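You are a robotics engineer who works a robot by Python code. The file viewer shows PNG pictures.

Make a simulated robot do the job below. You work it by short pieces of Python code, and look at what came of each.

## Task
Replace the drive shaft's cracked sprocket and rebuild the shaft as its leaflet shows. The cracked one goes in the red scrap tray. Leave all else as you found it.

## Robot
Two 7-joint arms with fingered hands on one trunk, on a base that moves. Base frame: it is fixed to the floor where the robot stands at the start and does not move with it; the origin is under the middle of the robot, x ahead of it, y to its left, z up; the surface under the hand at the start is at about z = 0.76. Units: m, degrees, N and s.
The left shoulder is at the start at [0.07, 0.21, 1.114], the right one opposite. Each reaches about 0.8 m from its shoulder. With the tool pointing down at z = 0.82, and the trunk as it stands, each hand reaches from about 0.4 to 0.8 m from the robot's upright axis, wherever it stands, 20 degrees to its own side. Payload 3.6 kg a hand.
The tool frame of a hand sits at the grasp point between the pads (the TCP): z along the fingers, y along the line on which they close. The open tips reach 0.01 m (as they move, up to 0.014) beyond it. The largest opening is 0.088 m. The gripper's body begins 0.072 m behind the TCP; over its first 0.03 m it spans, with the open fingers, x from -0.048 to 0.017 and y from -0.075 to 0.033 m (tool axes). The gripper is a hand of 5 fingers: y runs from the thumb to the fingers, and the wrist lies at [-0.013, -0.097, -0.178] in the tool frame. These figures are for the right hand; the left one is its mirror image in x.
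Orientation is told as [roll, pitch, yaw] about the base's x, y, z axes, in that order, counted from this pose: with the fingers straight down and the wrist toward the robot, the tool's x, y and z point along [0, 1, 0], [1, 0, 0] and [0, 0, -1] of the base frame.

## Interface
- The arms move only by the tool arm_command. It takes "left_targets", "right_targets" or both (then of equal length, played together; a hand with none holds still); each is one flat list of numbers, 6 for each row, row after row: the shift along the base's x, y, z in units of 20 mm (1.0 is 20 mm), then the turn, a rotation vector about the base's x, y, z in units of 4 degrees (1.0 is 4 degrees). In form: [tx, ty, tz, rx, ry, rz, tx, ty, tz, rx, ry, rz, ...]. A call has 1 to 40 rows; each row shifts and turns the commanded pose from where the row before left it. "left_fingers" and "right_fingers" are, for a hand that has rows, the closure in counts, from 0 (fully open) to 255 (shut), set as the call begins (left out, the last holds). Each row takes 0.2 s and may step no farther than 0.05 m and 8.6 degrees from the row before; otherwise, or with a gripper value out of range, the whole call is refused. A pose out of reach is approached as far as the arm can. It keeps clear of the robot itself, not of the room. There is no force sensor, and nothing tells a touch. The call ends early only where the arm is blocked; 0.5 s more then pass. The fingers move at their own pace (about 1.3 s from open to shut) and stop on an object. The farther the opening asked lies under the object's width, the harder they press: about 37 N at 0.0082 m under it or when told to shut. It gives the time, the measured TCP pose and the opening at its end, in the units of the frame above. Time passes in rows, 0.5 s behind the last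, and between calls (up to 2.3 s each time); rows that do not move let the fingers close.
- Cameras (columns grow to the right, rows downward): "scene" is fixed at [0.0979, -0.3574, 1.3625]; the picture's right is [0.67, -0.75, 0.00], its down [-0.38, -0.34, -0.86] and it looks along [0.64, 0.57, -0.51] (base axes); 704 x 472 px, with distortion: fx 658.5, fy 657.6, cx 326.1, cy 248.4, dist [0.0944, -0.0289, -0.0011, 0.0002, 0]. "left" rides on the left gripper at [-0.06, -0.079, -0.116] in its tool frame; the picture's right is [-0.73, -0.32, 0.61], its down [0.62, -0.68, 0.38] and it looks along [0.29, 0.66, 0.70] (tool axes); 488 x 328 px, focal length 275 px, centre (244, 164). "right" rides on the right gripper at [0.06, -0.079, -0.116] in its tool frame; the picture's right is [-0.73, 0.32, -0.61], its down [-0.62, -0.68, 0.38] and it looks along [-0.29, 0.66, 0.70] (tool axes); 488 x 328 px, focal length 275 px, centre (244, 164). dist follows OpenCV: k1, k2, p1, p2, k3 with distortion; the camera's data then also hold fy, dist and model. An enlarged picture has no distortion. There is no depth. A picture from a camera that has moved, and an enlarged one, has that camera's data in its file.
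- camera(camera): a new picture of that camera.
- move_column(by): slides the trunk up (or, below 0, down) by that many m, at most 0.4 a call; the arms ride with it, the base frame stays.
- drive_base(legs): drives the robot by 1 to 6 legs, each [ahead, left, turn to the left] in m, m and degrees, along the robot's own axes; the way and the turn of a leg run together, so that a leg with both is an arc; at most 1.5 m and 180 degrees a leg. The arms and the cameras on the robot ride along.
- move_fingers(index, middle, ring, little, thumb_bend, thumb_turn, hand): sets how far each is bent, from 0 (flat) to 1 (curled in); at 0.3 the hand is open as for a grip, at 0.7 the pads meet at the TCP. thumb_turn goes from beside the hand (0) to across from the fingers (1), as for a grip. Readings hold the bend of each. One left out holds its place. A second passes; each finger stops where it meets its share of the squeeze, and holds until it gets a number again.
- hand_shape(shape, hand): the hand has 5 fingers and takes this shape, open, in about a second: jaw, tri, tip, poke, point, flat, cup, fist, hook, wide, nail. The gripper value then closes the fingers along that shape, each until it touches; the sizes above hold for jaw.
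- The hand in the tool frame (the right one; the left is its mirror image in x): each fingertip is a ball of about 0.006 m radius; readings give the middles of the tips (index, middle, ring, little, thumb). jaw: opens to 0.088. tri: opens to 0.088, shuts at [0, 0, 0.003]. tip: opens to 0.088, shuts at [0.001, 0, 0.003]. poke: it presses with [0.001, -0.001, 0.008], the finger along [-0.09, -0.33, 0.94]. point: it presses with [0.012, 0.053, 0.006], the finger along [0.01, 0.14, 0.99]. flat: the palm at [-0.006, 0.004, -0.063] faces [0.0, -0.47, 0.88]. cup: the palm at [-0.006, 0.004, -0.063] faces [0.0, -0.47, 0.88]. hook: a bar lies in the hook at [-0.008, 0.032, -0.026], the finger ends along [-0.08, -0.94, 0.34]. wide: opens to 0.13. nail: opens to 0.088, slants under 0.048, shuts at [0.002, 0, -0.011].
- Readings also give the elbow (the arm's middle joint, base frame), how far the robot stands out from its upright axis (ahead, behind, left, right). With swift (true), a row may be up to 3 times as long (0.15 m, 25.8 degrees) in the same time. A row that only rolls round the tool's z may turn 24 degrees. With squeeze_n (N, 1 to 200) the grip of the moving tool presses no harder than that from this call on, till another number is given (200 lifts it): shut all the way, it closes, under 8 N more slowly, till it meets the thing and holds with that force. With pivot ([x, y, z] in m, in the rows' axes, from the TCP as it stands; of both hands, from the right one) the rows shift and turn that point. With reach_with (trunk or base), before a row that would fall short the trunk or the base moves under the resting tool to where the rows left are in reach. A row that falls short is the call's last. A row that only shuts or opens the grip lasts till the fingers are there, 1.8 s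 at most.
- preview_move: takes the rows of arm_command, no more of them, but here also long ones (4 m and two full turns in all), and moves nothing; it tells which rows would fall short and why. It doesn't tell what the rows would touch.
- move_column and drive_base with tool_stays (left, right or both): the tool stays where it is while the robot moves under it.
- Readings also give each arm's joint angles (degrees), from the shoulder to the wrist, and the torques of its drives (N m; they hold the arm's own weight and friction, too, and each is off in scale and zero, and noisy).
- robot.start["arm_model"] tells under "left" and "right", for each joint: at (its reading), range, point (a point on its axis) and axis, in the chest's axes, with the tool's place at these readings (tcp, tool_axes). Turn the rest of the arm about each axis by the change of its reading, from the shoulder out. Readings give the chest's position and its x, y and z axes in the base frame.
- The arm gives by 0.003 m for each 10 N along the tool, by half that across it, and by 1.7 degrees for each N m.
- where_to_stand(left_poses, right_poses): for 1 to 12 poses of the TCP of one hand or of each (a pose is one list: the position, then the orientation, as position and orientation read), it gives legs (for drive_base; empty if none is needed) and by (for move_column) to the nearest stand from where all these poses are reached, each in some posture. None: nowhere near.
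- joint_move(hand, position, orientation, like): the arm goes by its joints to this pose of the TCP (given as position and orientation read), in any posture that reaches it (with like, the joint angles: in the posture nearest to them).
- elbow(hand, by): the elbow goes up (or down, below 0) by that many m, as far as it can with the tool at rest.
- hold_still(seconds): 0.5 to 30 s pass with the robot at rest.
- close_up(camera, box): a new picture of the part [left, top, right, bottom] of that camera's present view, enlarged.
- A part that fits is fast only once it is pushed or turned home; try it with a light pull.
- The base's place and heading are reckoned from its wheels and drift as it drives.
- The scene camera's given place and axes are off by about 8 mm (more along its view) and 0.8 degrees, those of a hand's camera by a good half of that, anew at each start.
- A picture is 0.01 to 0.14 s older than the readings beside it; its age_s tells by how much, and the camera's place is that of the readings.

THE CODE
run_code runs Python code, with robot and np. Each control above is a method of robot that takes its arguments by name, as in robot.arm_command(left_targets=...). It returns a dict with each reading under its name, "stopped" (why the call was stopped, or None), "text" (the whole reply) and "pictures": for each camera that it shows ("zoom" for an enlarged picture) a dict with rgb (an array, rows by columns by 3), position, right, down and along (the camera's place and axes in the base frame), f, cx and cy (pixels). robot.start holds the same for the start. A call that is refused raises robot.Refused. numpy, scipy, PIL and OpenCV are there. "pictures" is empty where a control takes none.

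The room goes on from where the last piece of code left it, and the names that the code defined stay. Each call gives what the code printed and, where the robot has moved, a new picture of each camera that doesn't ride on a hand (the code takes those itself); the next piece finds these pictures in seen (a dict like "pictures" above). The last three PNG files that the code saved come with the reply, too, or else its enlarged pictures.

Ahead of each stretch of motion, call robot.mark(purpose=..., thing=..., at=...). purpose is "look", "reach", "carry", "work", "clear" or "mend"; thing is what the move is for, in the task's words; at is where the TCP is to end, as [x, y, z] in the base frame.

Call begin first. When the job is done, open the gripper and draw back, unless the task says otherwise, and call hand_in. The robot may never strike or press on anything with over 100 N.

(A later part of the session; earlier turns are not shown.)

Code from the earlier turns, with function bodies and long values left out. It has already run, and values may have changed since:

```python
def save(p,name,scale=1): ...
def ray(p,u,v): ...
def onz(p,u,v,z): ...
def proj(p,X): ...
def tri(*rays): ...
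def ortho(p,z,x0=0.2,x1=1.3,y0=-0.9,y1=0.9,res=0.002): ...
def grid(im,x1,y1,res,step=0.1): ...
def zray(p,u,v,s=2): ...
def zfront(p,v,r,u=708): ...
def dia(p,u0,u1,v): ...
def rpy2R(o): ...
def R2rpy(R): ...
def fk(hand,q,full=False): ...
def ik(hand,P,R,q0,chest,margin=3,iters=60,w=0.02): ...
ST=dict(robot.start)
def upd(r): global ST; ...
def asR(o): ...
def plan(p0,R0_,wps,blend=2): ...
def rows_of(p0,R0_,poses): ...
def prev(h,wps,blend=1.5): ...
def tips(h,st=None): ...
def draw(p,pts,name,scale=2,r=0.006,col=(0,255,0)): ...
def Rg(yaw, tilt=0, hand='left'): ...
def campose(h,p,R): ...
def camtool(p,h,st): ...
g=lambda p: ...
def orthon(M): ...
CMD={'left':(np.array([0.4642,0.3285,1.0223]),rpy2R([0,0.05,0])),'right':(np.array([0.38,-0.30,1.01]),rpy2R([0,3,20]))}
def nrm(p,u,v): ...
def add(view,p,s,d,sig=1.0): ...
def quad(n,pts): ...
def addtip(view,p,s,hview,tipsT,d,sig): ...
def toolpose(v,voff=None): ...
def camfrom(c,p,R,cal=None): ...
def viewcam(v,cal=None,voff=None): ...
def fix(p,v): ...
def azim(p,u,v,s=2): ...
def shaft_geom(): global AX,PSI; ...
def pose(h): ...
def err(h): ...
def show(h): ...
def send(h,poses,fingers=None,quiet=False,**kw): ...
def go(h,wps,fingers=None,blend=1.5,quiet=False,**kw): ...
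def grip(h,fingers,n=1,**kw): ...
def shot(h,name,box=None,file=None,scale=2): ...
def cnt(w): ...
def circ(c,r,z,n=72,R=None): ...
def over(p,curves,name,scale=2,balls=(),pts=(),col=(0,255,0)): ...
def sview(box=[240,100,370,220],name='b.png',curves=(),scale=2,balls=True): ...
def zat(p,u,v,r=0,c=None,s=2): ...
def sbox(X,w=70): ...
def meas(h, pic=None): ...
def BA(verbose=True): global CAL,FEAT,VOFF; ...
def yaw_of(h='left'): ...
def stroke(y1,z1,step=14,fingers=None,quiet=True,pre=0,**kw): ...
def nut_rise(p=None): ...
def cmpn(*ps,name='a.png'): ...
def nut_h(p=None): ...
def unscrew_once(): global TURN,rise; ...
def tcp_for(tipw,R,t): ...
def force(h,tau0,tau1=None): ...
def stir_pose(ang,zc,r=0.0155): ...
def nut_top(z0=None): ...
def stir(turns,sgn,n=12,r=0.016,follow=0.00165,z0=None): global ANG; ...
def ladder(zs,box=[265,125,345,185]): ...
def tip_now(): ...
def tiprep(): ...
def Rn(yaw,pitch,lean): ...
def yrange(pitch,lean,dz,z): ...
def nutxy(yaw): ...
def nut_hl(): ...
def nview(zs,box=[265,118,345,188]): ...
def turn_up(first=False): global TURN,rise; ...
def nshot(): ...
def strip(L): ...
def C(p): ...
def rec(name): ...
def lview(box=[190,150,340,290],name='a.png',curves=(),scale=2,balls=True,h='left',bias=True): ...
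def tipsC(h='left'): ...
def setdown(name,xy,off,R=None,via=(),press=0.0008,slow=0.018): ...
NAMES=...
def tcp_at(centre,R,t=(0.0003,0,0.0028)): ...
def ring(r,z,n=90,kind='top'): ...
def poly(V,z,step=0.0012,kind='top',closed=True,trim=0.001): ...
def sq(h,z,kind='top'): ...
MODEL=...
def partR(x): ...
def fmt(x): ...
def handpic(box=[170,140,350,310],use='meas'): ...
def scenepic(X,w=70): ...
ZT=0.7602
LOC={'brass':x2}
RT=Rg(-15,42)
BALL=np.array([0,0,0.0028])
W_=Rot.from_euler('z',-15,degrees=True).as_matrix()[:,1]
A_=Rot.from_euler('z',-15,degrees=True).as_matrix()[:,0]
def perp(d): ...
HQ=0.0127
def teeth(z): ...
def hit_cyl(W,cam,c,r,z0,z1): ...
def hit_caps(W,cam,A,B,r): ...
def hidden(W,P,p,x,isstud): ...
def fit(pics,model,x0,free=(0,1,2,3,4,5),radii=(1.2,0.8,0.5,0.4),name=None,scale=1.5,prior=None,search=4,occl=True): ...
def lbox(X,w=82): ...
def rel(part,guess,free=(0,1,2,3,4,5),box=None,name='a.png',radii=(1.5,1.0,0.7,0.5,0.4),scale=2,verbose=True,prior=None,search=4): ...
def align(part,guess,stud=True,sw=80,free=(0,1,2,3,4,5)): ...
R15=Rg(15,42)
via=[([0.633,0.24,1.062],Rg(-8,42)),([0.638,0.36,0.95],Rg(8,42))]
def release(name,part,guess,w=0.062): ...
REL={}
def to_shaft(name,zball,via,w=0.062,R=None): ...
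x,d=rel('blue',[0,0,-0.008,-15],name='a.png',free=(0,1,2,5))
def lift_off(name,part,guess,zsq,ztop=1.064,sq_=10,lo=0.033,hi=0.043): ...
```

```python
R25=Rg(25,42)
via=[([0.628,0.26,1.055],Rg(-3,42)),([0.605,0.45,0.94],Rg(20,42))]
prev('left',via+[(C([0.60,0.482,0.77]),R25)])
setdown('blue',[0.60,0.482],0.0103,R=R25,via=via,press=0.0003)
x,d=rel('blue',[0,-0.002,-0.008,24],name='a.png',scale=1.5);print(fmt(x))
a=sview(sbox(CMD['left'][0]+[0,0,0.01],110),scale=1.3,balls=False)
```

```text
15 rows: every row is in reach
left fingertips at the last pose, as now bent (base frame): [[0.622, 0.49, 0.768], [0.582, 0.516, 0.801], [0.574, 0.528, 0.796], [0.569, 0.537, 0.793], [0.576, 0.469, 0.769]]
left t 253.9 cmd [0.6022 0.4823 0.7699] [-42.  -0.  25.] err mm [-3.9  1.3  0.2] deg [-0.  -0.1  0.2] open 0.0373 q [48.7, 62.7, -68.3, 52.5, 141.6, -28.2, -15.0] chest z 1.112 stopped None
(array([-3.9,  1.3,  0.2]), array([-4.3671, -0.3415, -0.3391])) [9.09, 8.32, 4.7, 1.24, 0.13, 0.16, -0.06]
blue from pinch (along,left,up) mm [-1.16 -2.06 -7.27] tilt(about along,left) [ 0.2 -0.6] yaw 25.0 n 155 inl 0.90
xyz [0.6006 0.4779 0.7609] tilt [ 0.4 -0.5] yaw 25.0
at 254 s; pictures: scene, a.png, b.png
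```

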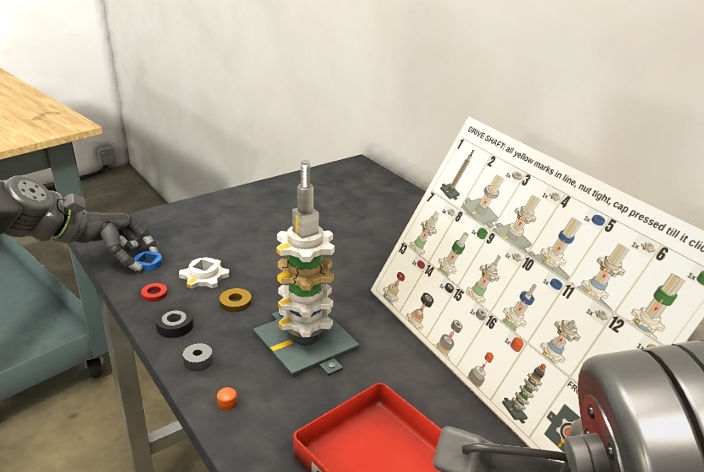

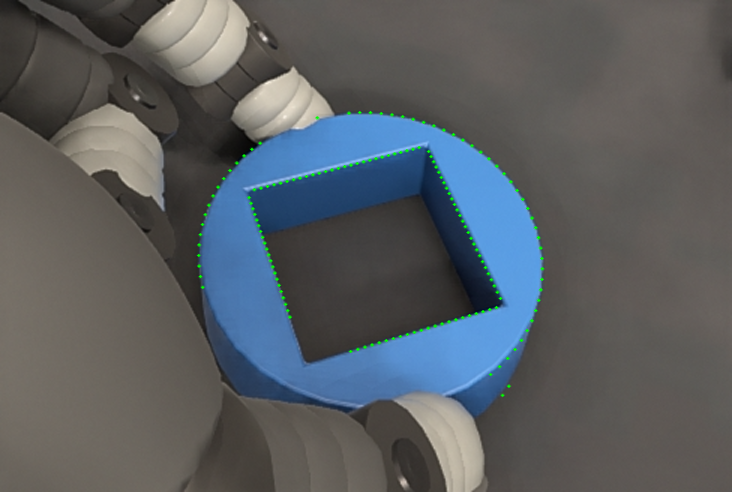

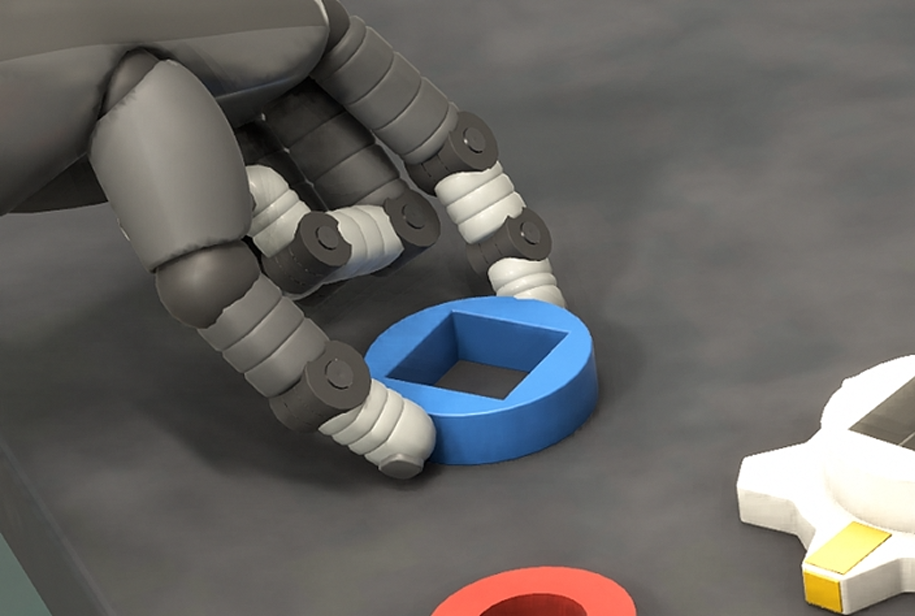

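```python
release('blue','blue',[0,-0.002,-0.0075,25],w=0.060)
def to_shaft(name,zball,via,w=0.062,R=None):
    R=RT if R is None else R
    gp=tcp_at([*AX,zball],R,BALL)-0.0009*W_
    robot.mark(purpose='reach',thing=NAMES[name],at=list(gp.round(3)))
    p,_=pose('left')
    go('left',[(p+[0,0,0.04],None,0.03)]+list(via)+[(C([gp[0],gp[1],1.062]),R),(C([gp[0],gp[1],1.02]),R,0.025),(C(gp+[0,0,0.015]),None,0.025),(C(gp),None,0.010)],fingers=cnt(w))
to_shaft('s9',0.9370,[([0.61,0.41,0.96],Rg(14,42)),([0.63,0.23,1.06],Rg(-11,42))])
x,d=rel('spr',[0,0.001,-0.0167,-15],name='a.png',free=(0,1,2,5),scale=1.5);print(meas('left')[2:])
a=sview([255,195,355,272],scale=1.3)
```

```text
blue from pinch (along,left,up) mm [-1.1  -2.4  -7.87] tilt(about along,left) [-0.2 -0.3] yaw 24.2 n 218 inl 0.68
blue xyz [0.6008 0.4777 0.7602] tilt [-0.1 -0.4] yaw 24.2
left t 260.0 cmd [0.6335 0.1516 0.9388] [-42.   0. -15.] err mm [-3.5  0.8 -0.3] deg [-0.  -0.1 -0. ] open 0.0621 q [78.0, 46.6, -79.1, 75.5, 114.5, -44.7, 13.6] chest z 1.1095 stopped None
spr from pinch (along,left,up) mm [ -0.57  -0.78 -16.95] tilt(about along,left) [0. 0.] yaw -15.8 n 107 inl 0.76
(array([-3.541 ,  0.8409, -0.2808]), array([-2.9419,  1.0567, -0.9708]))
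at 260 s; pictures: scene, c.png, a.png, b.png
```

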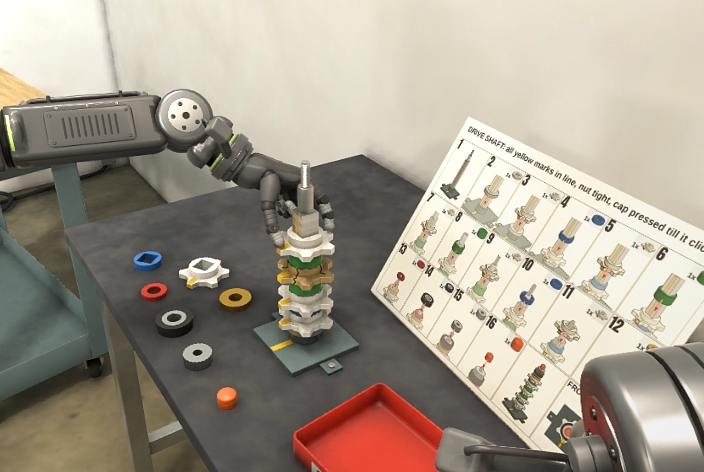

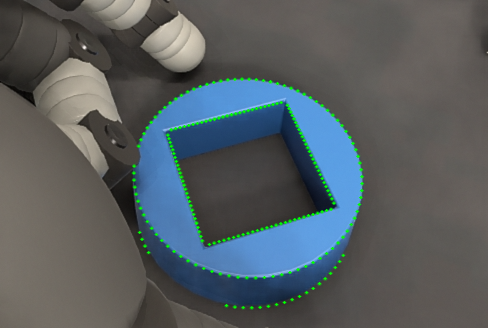

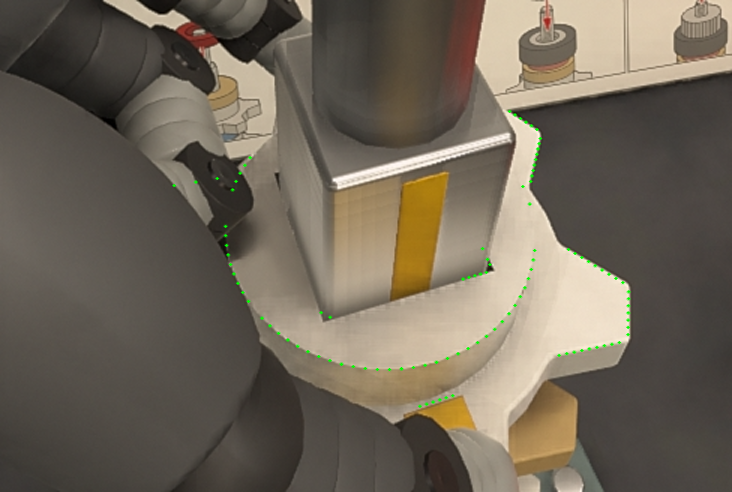

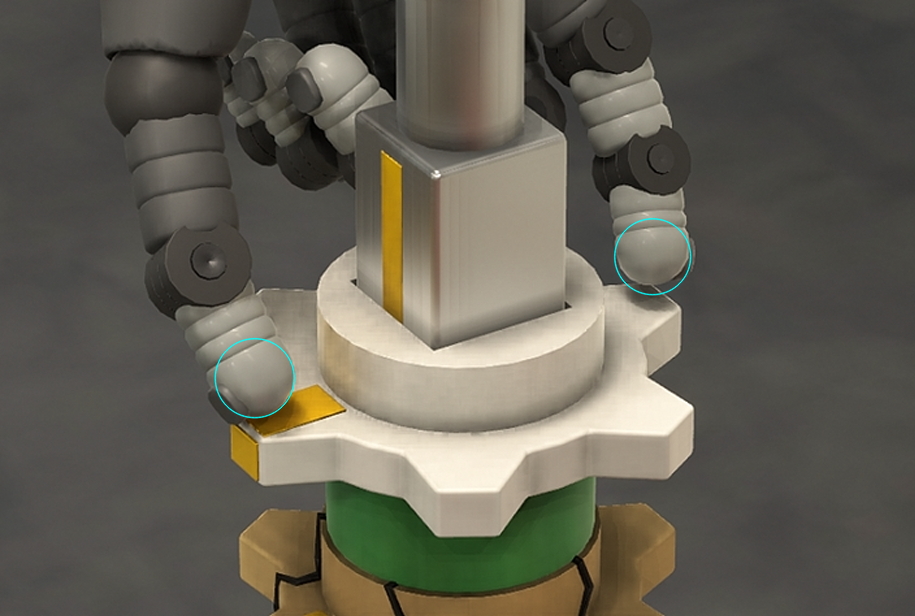

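```python
def lift_off(name,part,guess,zsq,shift=0,ztop=1.064,sq_=10,lo=0.033,hi=0.043):
    p,R=pose('left');p=p+shift*W_
    send('left',[(p,R)]*(7 if shift else 1),fingers=255,squeeze_n=sq_)
    if not lo<ST['left_opening']<hi: print('opening?',ST['left_opening'],ST['left_fingertips']);return
    robot.mark(purpose='carry',thing=NAMES[name],at=[round(p[0],3),round(p[1],3),ztop])
    z=lambda h:np.r_[p[:2],h]
    go('left',[(z(zsq),None,0.008),(z(1.025),None,0.014),(z(ztop),None,0.02)],blend=1)
    return rel(part,guess,name='a.png',scale=1.5)
r=lift_off('s9','spr',[-0.001,0,-0.0167,-15],0.992,shift=-0.001,ztop=1.066)
a=sview([245,115,365,205],scale=1.2,balls=False)
R30=Rg(32,42)
via=[([0.66,0.23,1.062],Rg(0,42)),([0.715,0.31,0.95],Rg(25,42))]
for xy,RR in(([0.725,0.325],R30),([0.72,0.32],Rg(40,42))): prev('left',via+[(C([*xy,0.775]),RR)])
```

```text
left t 262.0 cmd [0.6333 0.1506 0.9388] [-42.   0. -15.] err mm [-3.1 -0.9 -0.8] deg [-0.  -0.1 -0. ] open 0.0398 q [78.0, 46.5, -79.2, 75.7, 114.3, -44.5, 13.9] chest z 1.1095 stopped None
left t 265.3 cmd [0.6333 0.1506 1.066 ] [-42.   0. -15.] err mm [-3.  -1.6 -0.4] deg [-0.  -0.1 -0. ] open 0.0399 q [91.9, 45.5, -77.7, 74.3, 114.5, -56.2, 22.9] chest z 1.1091 stopped None
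spr from pinch (along,left,up) mm [ -3.84   1.98 -15.64] tilt(about along,left) [-0.8  0.4] yaw -14.6 n 199 inl 0.85
12 rows: every row is in reach
left fingertips at the last pose, as now bent (base frame): [[0.745, 0.336, 0.772], [0.702, 0.355, 0.805], [0.694, 0.367, 0.801], [0.687, 0.375, 0.797], [0.7, 0.307, 0.773]]
12 rows: every row is in reach
left fingertips at the last pose, as now bent (base frame): [[0.739, 0.334, 0.772], [0.693, 0.347, 0.805], [0.683, 0.357, 0.8], [0.676, 0.364, 0.797], [0.698, 0.298, 0.773]]
at 265 s; pictures: scene, a.png, b.png
```

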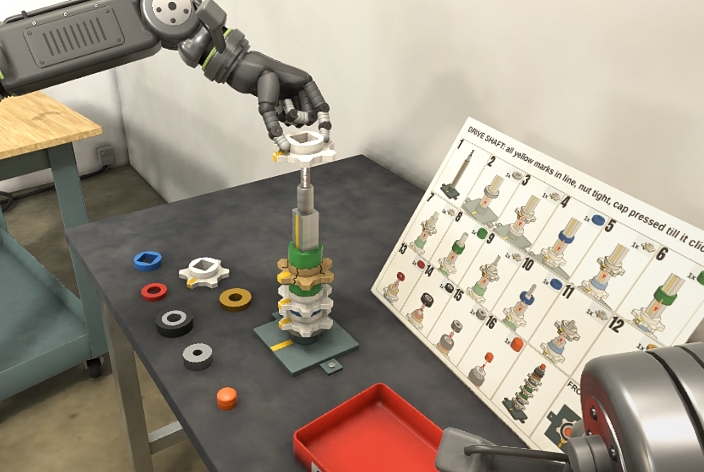

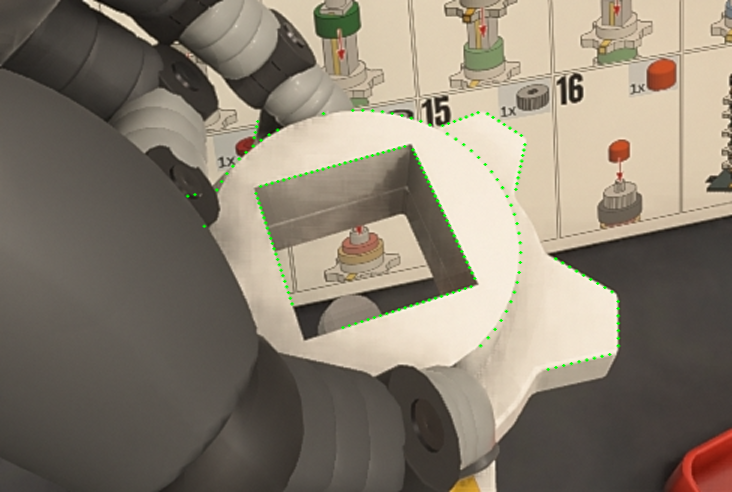

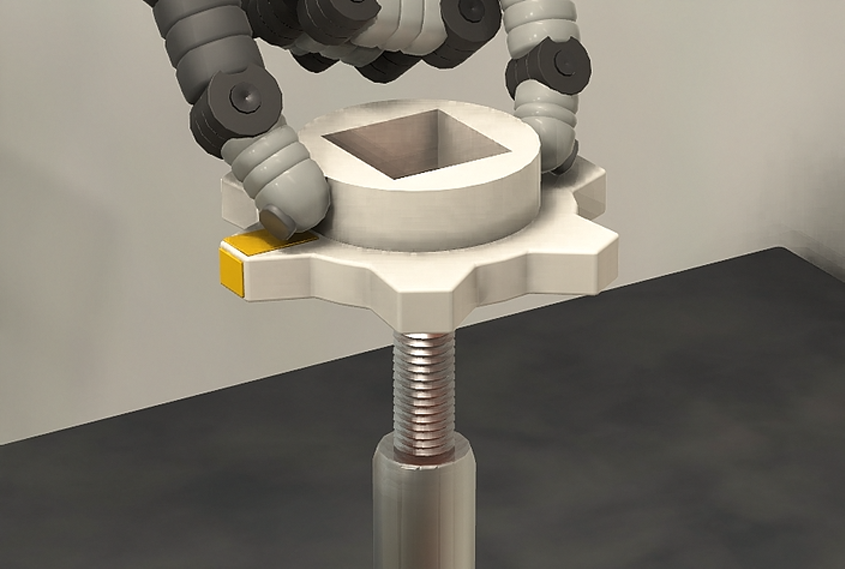

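```python
setdown('s9',[0.727,0.325],0.0179,R=R30,via=via,press=0.0003)
x,d=rel('spr',[-0.004,0,-0.0156,32],name='a.png',scale=1.5);print(fmt(x))
a=sview(sbox(CMD['left'][0]+[-0.02,0.02,0.01],130),scale=1.3,balls=False)
```

```text
left t 269.0 cmd [0.7292 0.3253 0.7775] [-42.  -0.  32.] err mm [-2.4  0.4  0. ] deg [-0.2 -0.2  0.2] open 0.0395 q [66.4, 40.3, -87.2, 46.4, 94.8, -14.9, 45.7] chest z 1.11 stopped None
(array([-2.4,  0.4,  0. ]), array([-3.3654,  0.1486,  1.6697])) [11.13, 2.45, 2.59, 0.42, -0.15, -0.14, -0.14]
spr from pinch (along,left,up) mm [ -3.69   2.59 -15.07] tilt(about along,left) [0.5 0.3] yaw 32.1 n 204 inl 0.83
xyz [0.7235 0.3236 0.7607] tilt [0.3 0.5] yaw 32.1
at 269 s; pictures: scene, a.png, b.png
```

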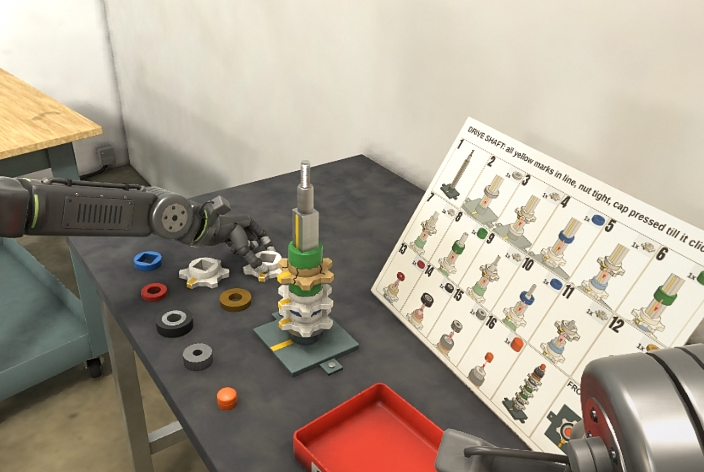

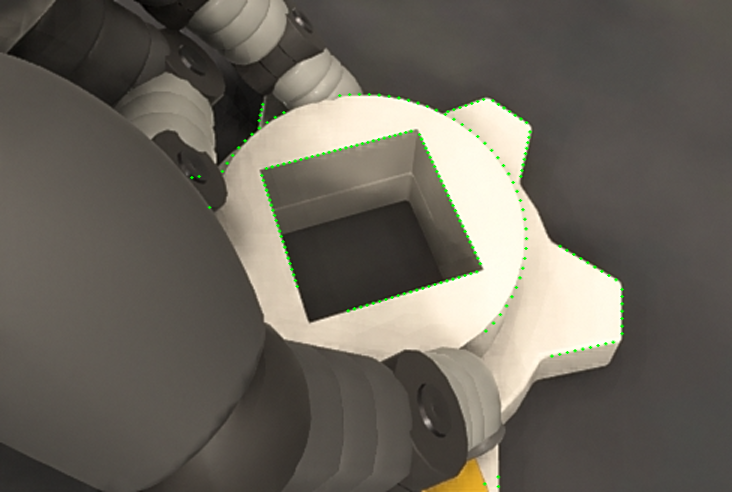

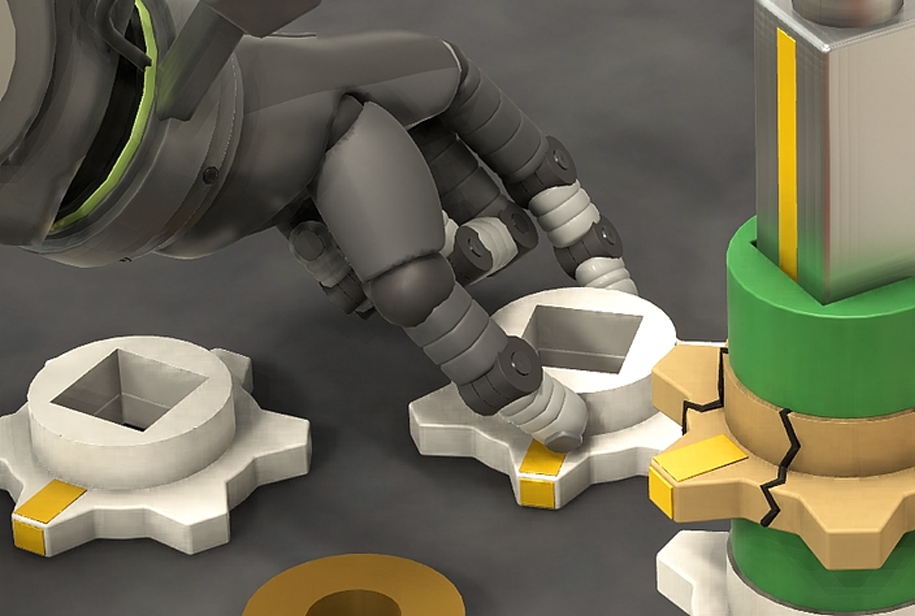

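```python
release('s9','spr',[-0.0045,0,-0.0152,32],w=0.066)
BIAS=np.array([-0.0025,0.0002,0.0001])
def to_shaft(name,zball,via,w=0.062,R=None):
    R=RT if R is None else R
    gp=tcp_at([*AX,zball],R,BALL)-0.0004*W_+0.0005*A_
    robot.mark(purpose='reach',thing=NAMES[name],at=list(gp.round(3)))
    p,_=pose('left')
    go('left',[(p+[0,0,0.04],None,0.03)]+list(via)+[(C([gp[0],gp[1],1.062]),R),(C([gp[0],gp[1],1.02]),R,0.025),(C(gp+[0,0,0.015]),None,0.025),(C(gp),None,0.010)],fingers=cnt(w))
to_shaft('green',0.9148,[([0.70,0.30,0.97],Rg(14,42)),([0.655,0.21,1.06],Rg(-9,42))])
x,d=rel('green',[0,0,-0.0175,-15],name='a.png',free=(0,1),scale=1.5);print(meas('left')[2:])
a=sview([255,205,355,285],scale=1.3)
```

```text
spr from pinch (along,left,up) mm [ -3.39   2.75 -13.18] tilt(about along,left) [0.3 0.1] yaw 32.1 n 232 inl 0.80
s9 xyz [0.7237 0.3239 0.7625] tilt [0.2 0.2] yaw 32.1
OFF t: 274.9
left_position: [0.6318, 0.1535, 0.9295]
left_orientation: [-42.4, -1.0, -14.8]
left_opening: 0.0659
left_shape: tip
left_bend: [0.43, 1.0, 1.0, 1.0, 0.4, 0.96]
left_fingertips: [[-0.0038, 0.0347, 0.0048], [0.0063, -0.0017, -0.049], [0.0211, -0.0035, -0.0552], [0.0306, -0.0055, -0.0588], [-0.0072, -0.0369, 0.0033]]
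left_joint angles: [75.4, 45.8, -77.1, 73.9, 114.4, -44.2, 11.5]
left_joint torques: [-2.22, -0.16, -6.79, 0.7, -2.42, -2.74, -0.69]
left_elbow: [0.2987, 0.4091, 1.0596]
right_position: [0.3768, -0.301, 1.0099]
right_orientation: [-0.1, 2.9, 20.0]
right_opening: 0.0877
right_shape: jaw
right_bend: [0.3, 0.3, 0.3, 0.3, 0.3, 0.97]
right_fingertips: [[0.0051, 0.0488, 0.0027], [-0.0086, 0.0497, 0.0034], [-0.0221, 0.0493, -0.0001], [-0.0357, 0.0485, -0.0163], [0.0001, -0.0495, 0.0014]]
right_joint angles: [126.1, 93.6, -106.1, 136.1, -90.9, 74.1, -155.3]
right_joint torques: [3.96, -5.48, 5.86, -1.14, -0.21, -0.37, 0.02]
right_elbow: [0.0804, -0.5178, 1.1109]
left joints allow a turn about the tool's z of: [50.0, -90.0]
trunk travel left (down, up): [-0.646, 0.294]
robot x, y, heading: [-0.0027, 0.0014, 0.1]
stands out: [0.682, 0.267, 0.478, 0.585]
chest position: [-0.0027, 0.0001, 1.112]
chest axes: [[1.0, 0.0003, 0.0016], [-0.0003, 1.0, 0.0006], [-0.0016, -0.0006, 1.0]]
left t 274.9 cmd [0.6345 0.1514 0.9168] [-42.   0. -15.] err mm [-2.7  2.1 12.7] deg [-0.6 -0.9  0.2] open 0.0659 q [75.4, 45.8, -77.1, 73.9, 114.4, -44.2, 11.5] chest z 1.112 stopped None
Traceback (most recent call last):
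  File "code76", line 10, in <module>
    to_shaft('green',0.9148,[([0.70,0.30,0.97],Rg(14,42)),([0.655,0.21,1.06],Rg(-9,42))])
    ~~~~~~~~^^^^^^^^^^^^^^^^^^^^^^^^^^^^^^^^^^^^^^^^^^^^^^^^^^^^^^^^^^^^^^^^^^^^^^^^^^^^^
  File "code76", line 9, in to_shaft
    go('left',[(p+[0,0,0.04],None,0.03)]+list(via)+[(C([gp[0],gp[1],1.062]),R),(C([gp[0],gp[1],1.02]),R,0.025),(C(gp+[0,0,0.015]),None,0.025),(C(gp),None,0.010)],fingers=cnt(w))
    ~~^^^^^^^^^^^^^^^^^^^^^^^^^^^^^^^^^^^^^^^^^^^^^^^^^^^^^^^^^^^^^^^^^^^^^^^^^^^^^^^^^^^^^^^^^^^^^^^^^^^^^^^^^^^^^^^^^^^^^^^^^^^^^^^^^^^^^^^^^^^^^^^^^^^^^^^^^^^^^^^^^^^^^^^^^^^
  File "code17", line 23, in go
    p,R=pose(h);return send(h,plan(p,R,wps,blend),fingers,quiet,**kw)
                       ~~~~^^^^^^^^^^^^^^^^^^^^^^^^^^^^^^^^^^^^^^^^^^
  File "code17", line 18, in send
    if np.linalg.norm(e)>6 or np.linalg.norm(w)>3:print('OFF',r['text']);show(h);raise RuntimeError('off')
                                                                                 ^^^^^^^^^^^^^^^^^^^^^^^^^
RuntimeError: off
at 275 s; pictures: scene, c.png
```

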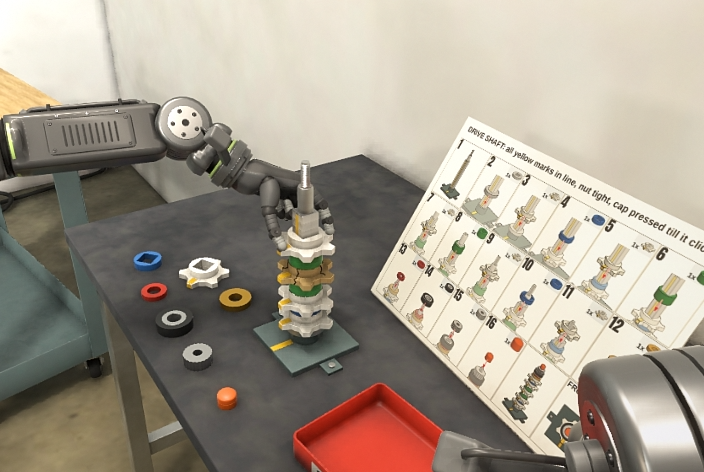

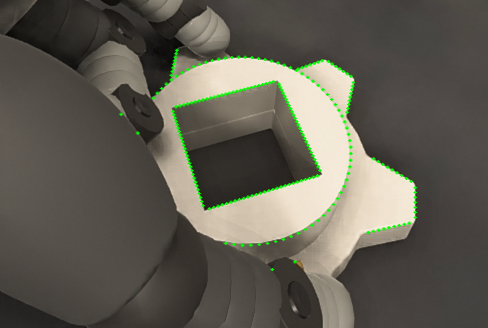

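```python
robot.mark(purpose='mend',thing='second sprocket',at=[0.632,0.152,0.939])
print('pressing',force('left',[14.0,-0.5,6.0,0.0,0.2,0.4,0]))
p,R=pose('left')
poses=plan(p,R,[(p+[0,0,0.0185],None,0.008)],0.5)
send('left',poses)
print(ST['left_joint torques'],ST['left_fingertips'])
x,d=rel('spr',[0,0,-0.0135,-15],name='a.png',free=(0,1,2,5),scale=1.5);print(meas('left')[2:])
a=sview([255,195,355,285],scale=1.8)
```

```text
pressing [ -4.   -1.4 -27. ]
left t 275.8 cmd [0.6345 0.1514 0.9353] [-42.   0. -15.] err mm [-2.  -0.7 -1.6] deg [ 0.  -0.2  0.1] open 0.0667 q [76.5, 46.1, -77.4, 75.1, 113.1, -45.1, 13.8] chest z 1.1111 stopped None
[13.01, 2.3, 4.99, 1.19, -0.12, 0.19, -0.13] [[-0.0005, 0.0344, 0.0038], [0.0063, -0.0017, -0.049], [0.0211, -0.0035, -0.0552], [0.0306, -0.0055, -0.0588], [-0.0019, -0.038, 0.003]]
spr from pinch (along,left,up) mm [ -1.29   0.34 -13.5 ] tilt(about along,left) [0. 0.] yaw -15.9 n 97 inl 0.66
(array([-1.9534, -0.7127, -1.5808]), array([-2.2479, -0.3646, -0.6677]))
at 276 s; pictures: scene, a.png, b.png
```

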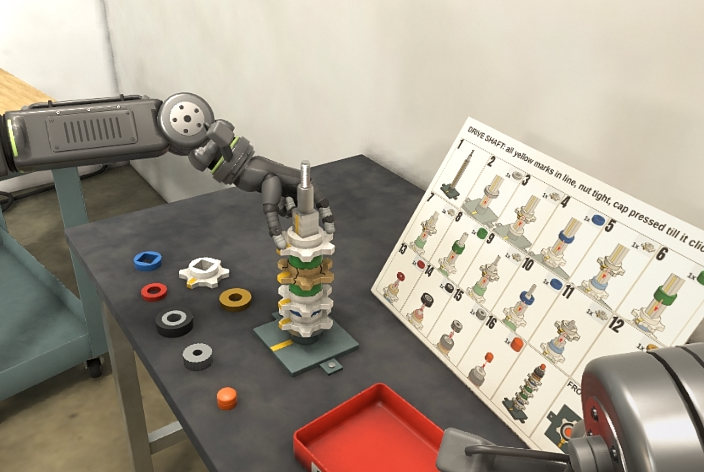

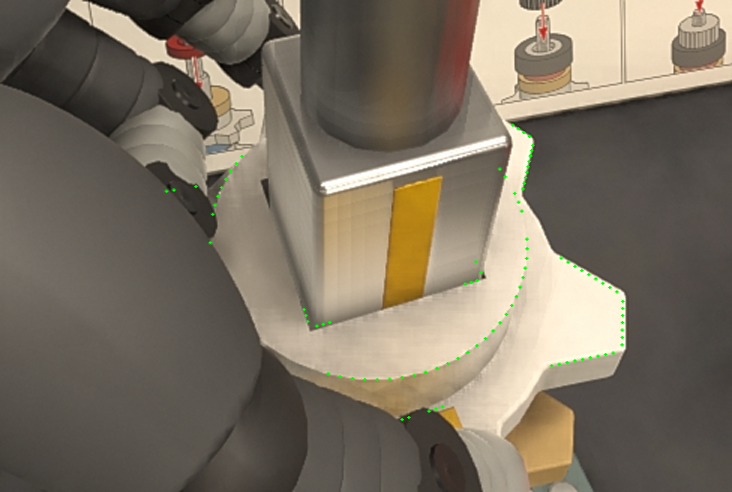

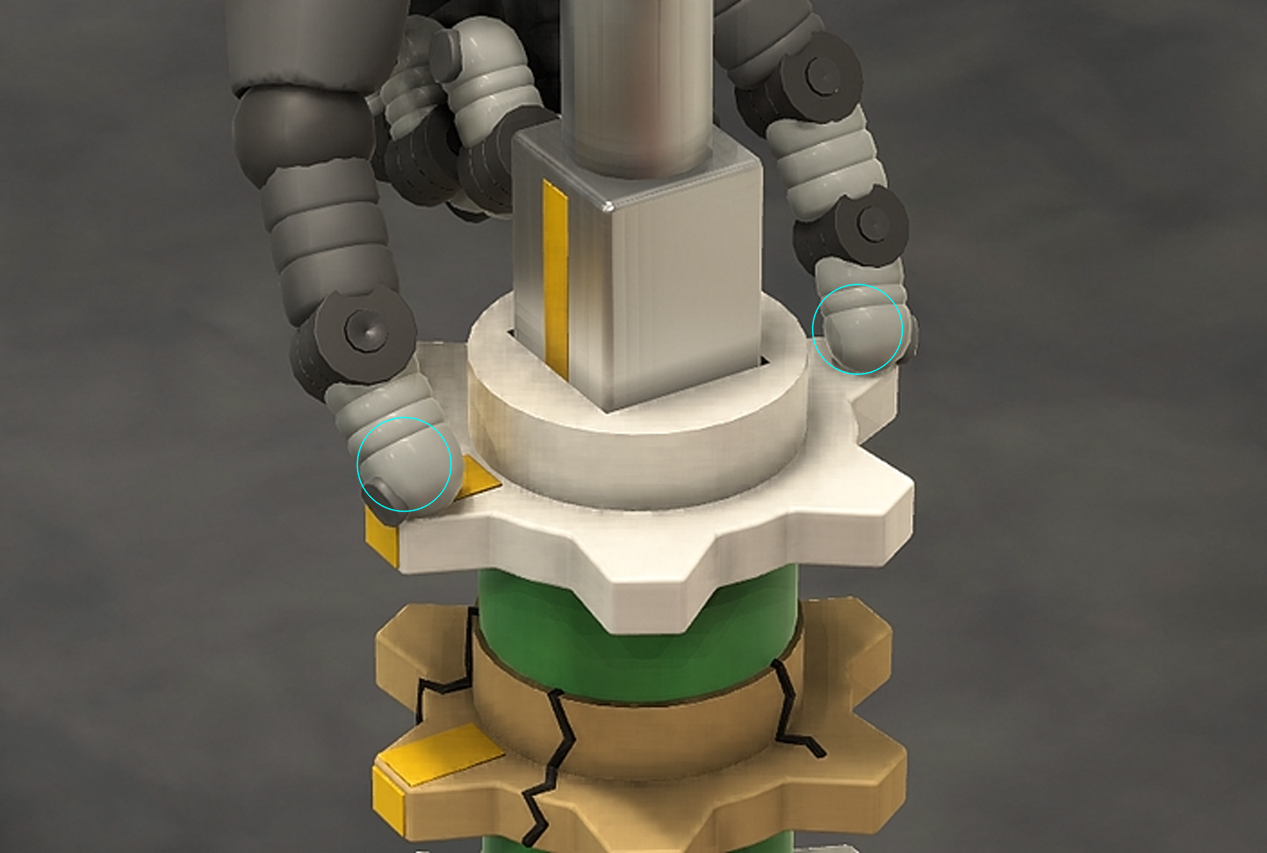

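```python
grip('left',cnt(0.074),quiet=True)
p,R=pose('left');p=p+[0,0,0.0034]+0.0002*W_
go('left',[(p,None,0.004)],blend=0.5,quiet=True)
x,d=rel('spr',[0,0,-0.0167,-15],name=None,free=(0,1,2,5))
r=lift_off('s9','spr',[-0.001,0,-0.0167,-15],0.992,ztop=1.066)
a=sview([245,115,365,205],scale=1.2,balls=False)
```

```text
spr from pinch (along,left,up) mm [ -1.64  -0.6  -16.15] tilt(about along,left) [0. 0.] yaw -15.7 n 117 inl 0.67
left t 280.0 cmd [0.6345 0.1516 0.9387] [-42.   0. -15.] err mm [-2.4 -0.1 -0.7] deg [ 0.3 -0.1  0.2] open 0.0404 q [77.0, 46.2, -77.4, 75.3, 112.9, -45.5, 14.3] chest z 1.1114 stopped None
left t 283.2 cmd [0.6345 0.1516 1.066 ] [-42.   0. -15.] err mm [-2.6  1.   0.7] deg [ 0.3 -0.1  0.2] open 0.0388 q [92.1, 45.4, -77.4, 73.7, 114.4, -56.9, 22.8] chest z 1.1079 stopped None
spr from pinch (along,left,up) mm [ -2.68  -0.94 -16.79] tilt(about along,left) [ 1.1 -0. ] yaw -15.6 n 224 inl 0.85
at 283 s; pictures: scene, a.png, b.png
```

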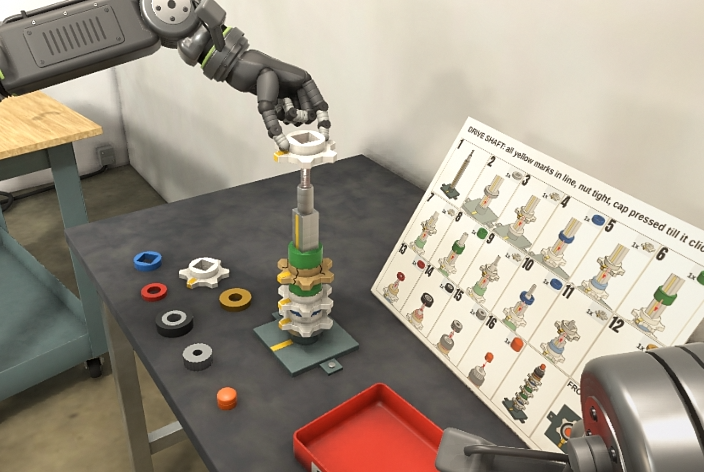

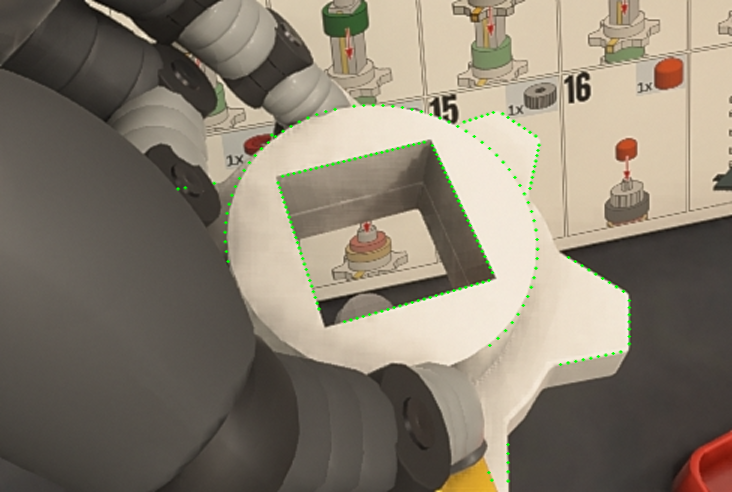

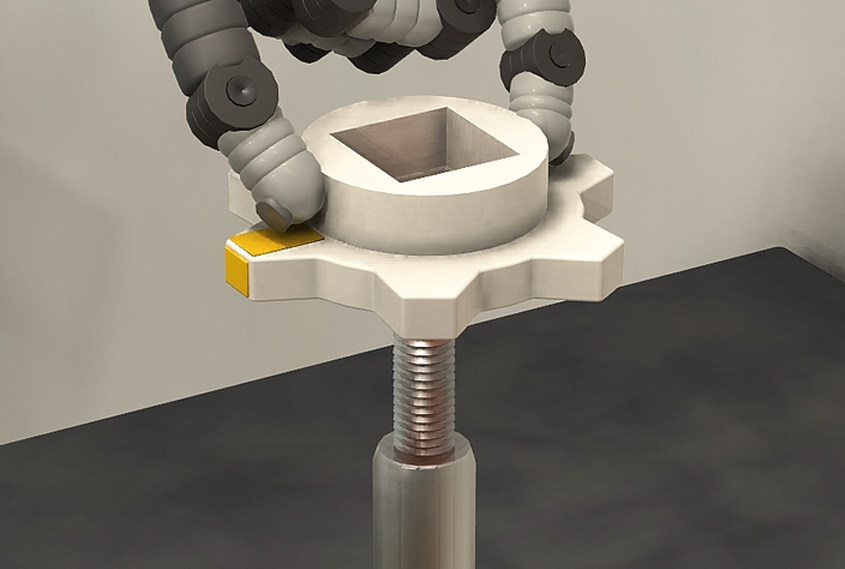

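```python
setdown('s9',[0.727,0.325],0.7808+BIAS[2]-ZT,R=R30,via=via,press=0.0)
x,d=rel('spr',[-0.002,-0.002,-0.0165,32],name=None);print(fmt(x))
release('s9','spr',[-0.002,-0.002,-0.0165,32],w=0.062)
def lift_check(name,part):
    p,R=pose('left');go('left',[(p+[0,0,0.035],None,0.025)],blend=1,quiet=True)
    pic=lview(None,name=None);x,i=fit([pic],MODEL[part],LOC[name],free=(0,1),radii=(1.5,1,0.7),search=3,name='a.png',scale=1.5);print('left behind?',fmt(x),i)
lift_check('s9','spr')
```

```text
left t 286.5 cmd [0.7295 0.3248 0.7808] [-42.  -0.  32.] err mm [-2.6  0.7  0.7] deg [-0.2 -0.   0.1] open 0.0391 q [67.2, 40.7, -88.1, 47.5, 93.3, -15.1, 47.9] chest z 1.1097 stopped None
(array([-2.6,  0.7,  0.7]), array([-3.2353,  0.4281,  1.6198])) [14.29, 2.51, 4.67, 0.56, 0.0, 0.78, -0.06]
spr from pinch (along,left,up) mm [ -2.96  -1.07 -16.33] tilt(about along,left) [1.7 0. ] yaw 31.4 n 228 inl 0.81
xyz [0.726  0.3209 0.7625] tilt [1.4 0.9] yaw 31.4
spr from pinch (along,left,up) mm [ -3.25  -1.61 -17.58] tilt(about along,left) [0.3 0.1] yaw 31.3 n 250 inl 0.76
s9 xyz [0.7261 0.3203 0.7612] tilt [0.2 0.2] yaw 31.3
left behind? xyz [0.727  0.32   0.7612] tilt [0.2 0.2] yaw 31.3 n 195 inl 0.72
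at 289 s; pictures: scene, c.png, a.png
```

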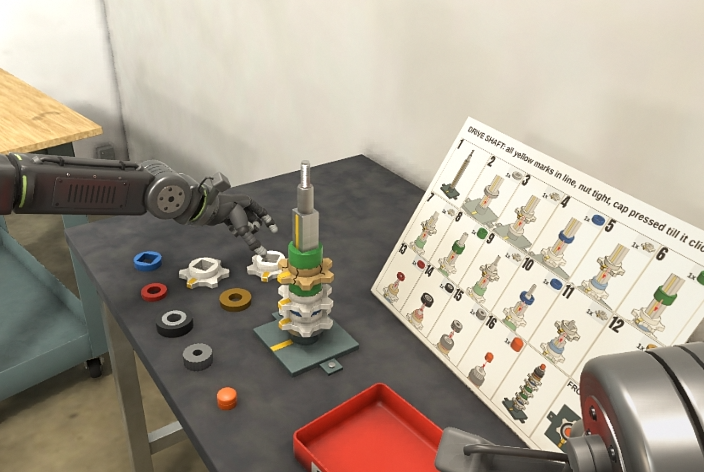

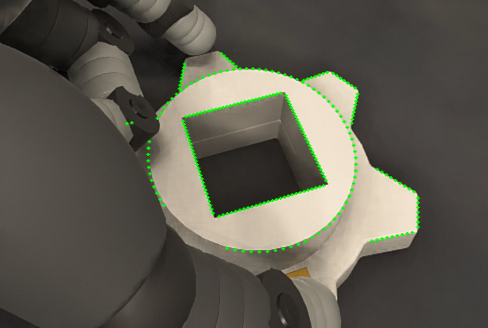

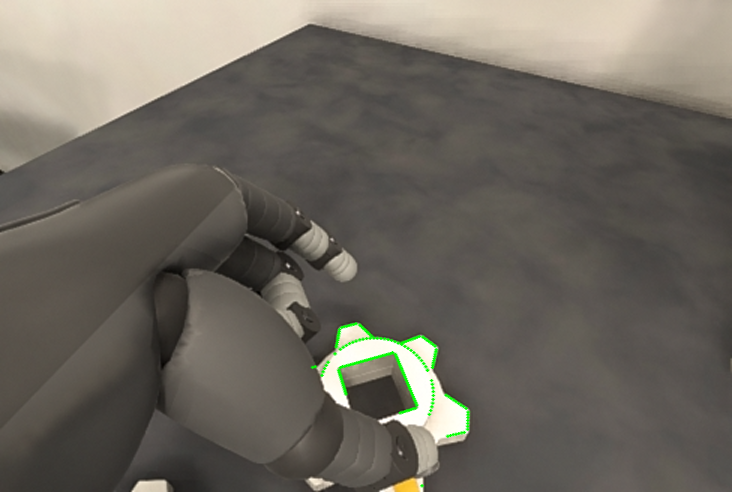

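```python
def to_shaft(name,zball,via,w=0.062,R=None,up=0.0):
    R=RT if R is None else R
    gp=tcp_at([*AX,zball],R,BALL)-0.0004*W_
    robot.mark(purpose='reach',thing=NAMES[name],at=list(gp.round(3)))
    p,_=pose('left')
    go('left',([(p+[0,0,up],None,0.03)] if up else [])+list(via)+[(C([gp[0],gp[1],1.062]),R),(C([gp[0],gp[1],1.02]),R,0.025),(C(gp+[0,0,0.015]),None,0.025),(C(gp),None,0.010)],fingers=cnt(w))
to_shaft('green',0.9148,[([0.70,0.30,0.97],Rg(14,42)),([0.655,0.21,1.06],Rg(-9,42))])
x,d=rel('green',[0,0,-0.0175,-15],name='a.png',free=(0,1),scale=1.5);print(meas('left')[2:])
a=sview([255,205,355,285],scale=1.3)
```

```text
left t 293.3 cmd [0.634  0.1515 0.9168] [-42.   0. -15.] err mm [-3.4  0.3 -0.3] deg [ 0.2 -0.1  0.1] open 0.0648 q [75.2, 46.0, -77.8, 74.7, 113.3, -44.1, 12.6] chest z 1.1071 stopped None
green from pinch (along,left,up) mm [ -1.79  -0.24 -17.5 ] tilt(about along,left) [0. 0.] yaw -15.0 n 64 inl 0.72
(array([-3.3704,  0.2579, -0.2808]), array([-1.0804,  0.2662,  0.4147]))
at 293 s; pictures: scene, a.png, b.png
```

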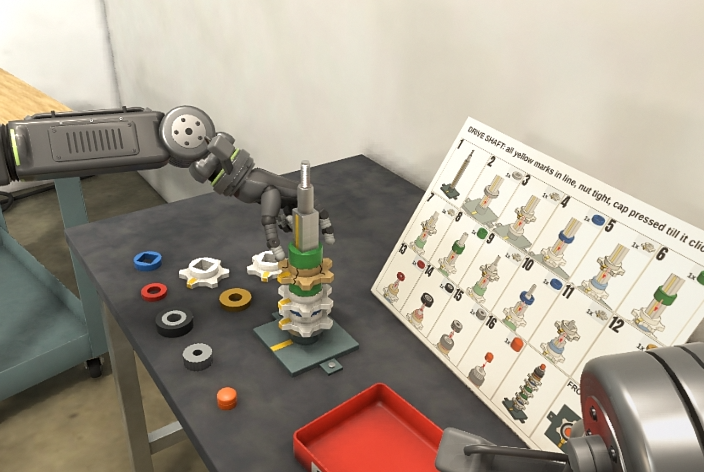

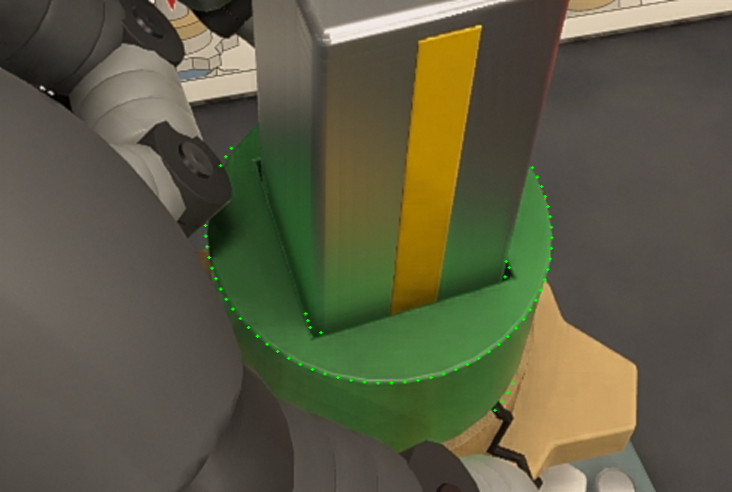

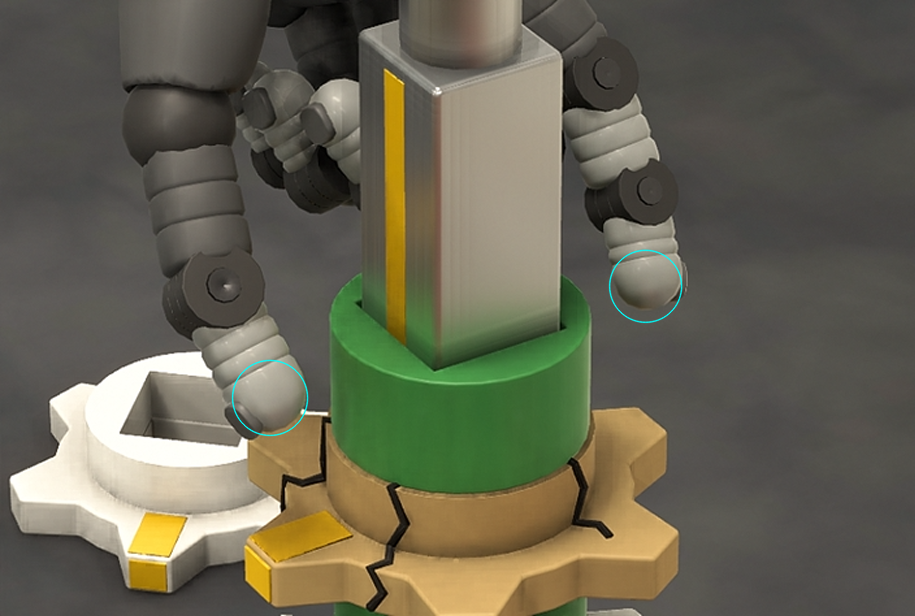

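```python
r=lift_off('green','green',[-0.0015,0,-0.018,-15],0.994,ztop=1.068)
a=sview([245,115,365,205],scale=1.2,balls=False)
R35=Rg(35,42)
via=[([0.65,0.25,1.062],Rg(0,42)),([0.678,0.43,0.95],Rg(28,42))]
for xy,RR in(([0.683,0.462],R35),): prev('left',via+[(C([*xy,0.775]),RR)])
```

```text
left t 295.2 cmd [0.634  0.1515 0.9168] [-42.   0. -15.] err mm [-3.5  0.2 -0.4] deg [0.2 0.  0.1] open 0.0379 q [75.2, 46.0, -77.8, 74.7, 113.3, -44.1, 12.6] chest z 1.1071 stopped None
left t 299.0 cmd [0.634  0.1515 1.068 ] [-42.   0. -15.] err mm [-2.4 -1.  -1.8] deg [0.2 0.  0.1] open 0.038 q [91.5, 45.3, -76.6, 73.8, 113.6, -57.4, 23.2] chest z 1.1093 stopped None
green from pinch (along,left,up) mm [ -1.98  -1.66 -16.62] tilt(about along,left) [-1.9  0.5] yaw -14.8 n 158 inl 0.77
14 rows: every row is in reach
left fingertips at the last pose, as now bent (base frame): [[0.704, 0.474, 0.772], [0.66, 0.492, 0.806], [0.651, 0.503, 0.801], [0.643, 0.51, 0.798], [0.662, 0.445, 0.774]]
at 299 s; pictures: scene, a.png, b.png
```

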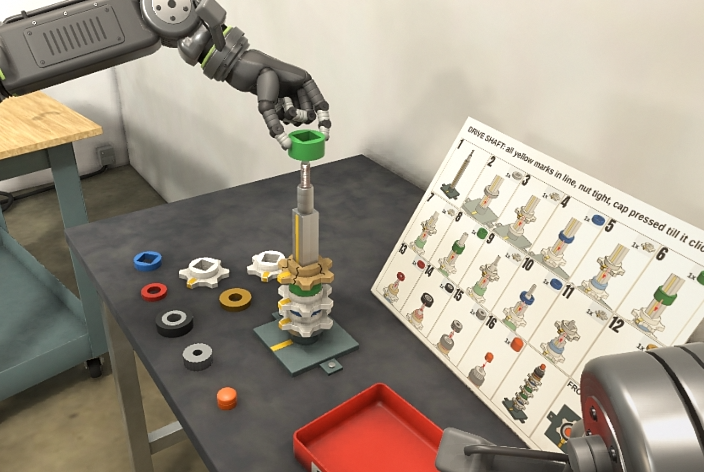

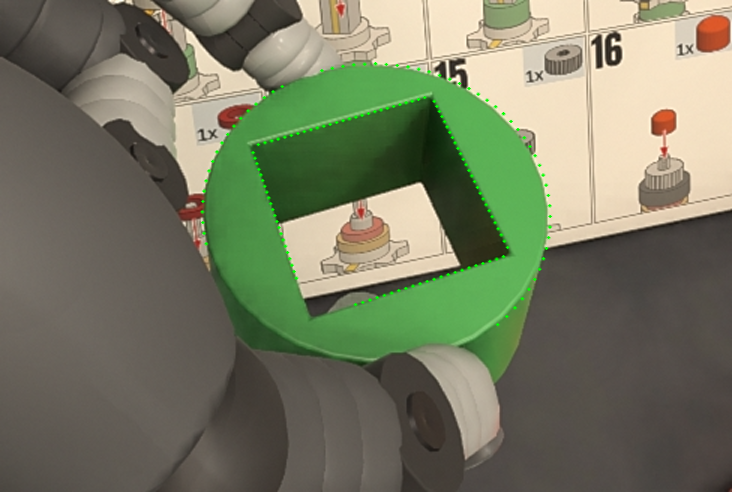

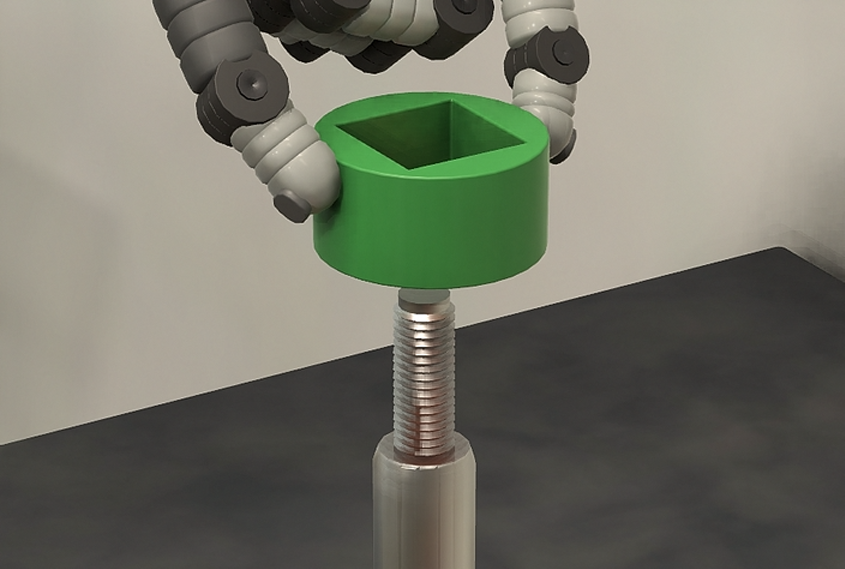

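```python
MODEL['green']=ring(0.0217,0.023)+sq(HQ,0.023)+ring(0.022,0.0003,90,'front')
setdown('green',[0.683,0.462],0.020,R=R35,via=via,press=0.0)
x,d=rel('green',[-0.001,-0.002,-0.0175,35],name=None);print(fmt(x))
release('green','green',[-0.001,-0.002,-0.0175,35],w=0.062)
lift_check('green','green')
```

```text
left t 302.8 cmd [0.6855 0.4618 0.7801] [-42.   0.  35.] err mm [-3.2 -0.6 -1.1] deg [-0.1 -0.2 -0.1] open 0.0367 q [58.2, 48.2, -68.7, 37.2, 120.7, -25.0, 6.1] chest z 1.1104 stopped None
(array([-3.2, -0.6, -1.1]), array([-3.0347, -0.4908, -0.451 ])) [12.17, 5.08, 3.9, 1.26, 0.19, 0.42, -0.11]
green from pinch (along,left,up) mm [ -0.97  -0.96 -18.76] tilt(about along,left) [ 0.  -0.5] yaw 35.2 n 157 inl 0.84
xyz [0.6838 0.4591 0.7594] tilt [ 0.3 -0.4] yaw 35.2
green from pinch (along,left,up) mm [ -1.47  -0.85 -18.22] tilt(about along,left) [0.3 0.6] yaw 35.3 n 196 inl 0.76
green xyz [0.6834 0.4589 0.7599] tilt [-0.1  0.6] yaw 35.3
left behind? xyz [0.6826 0.4583 0.7599] tilt [-0.1  0.6] yaw 35.3 n 136 inl 0.95
at 306 s; pictures: scene, c.png, a.png
```

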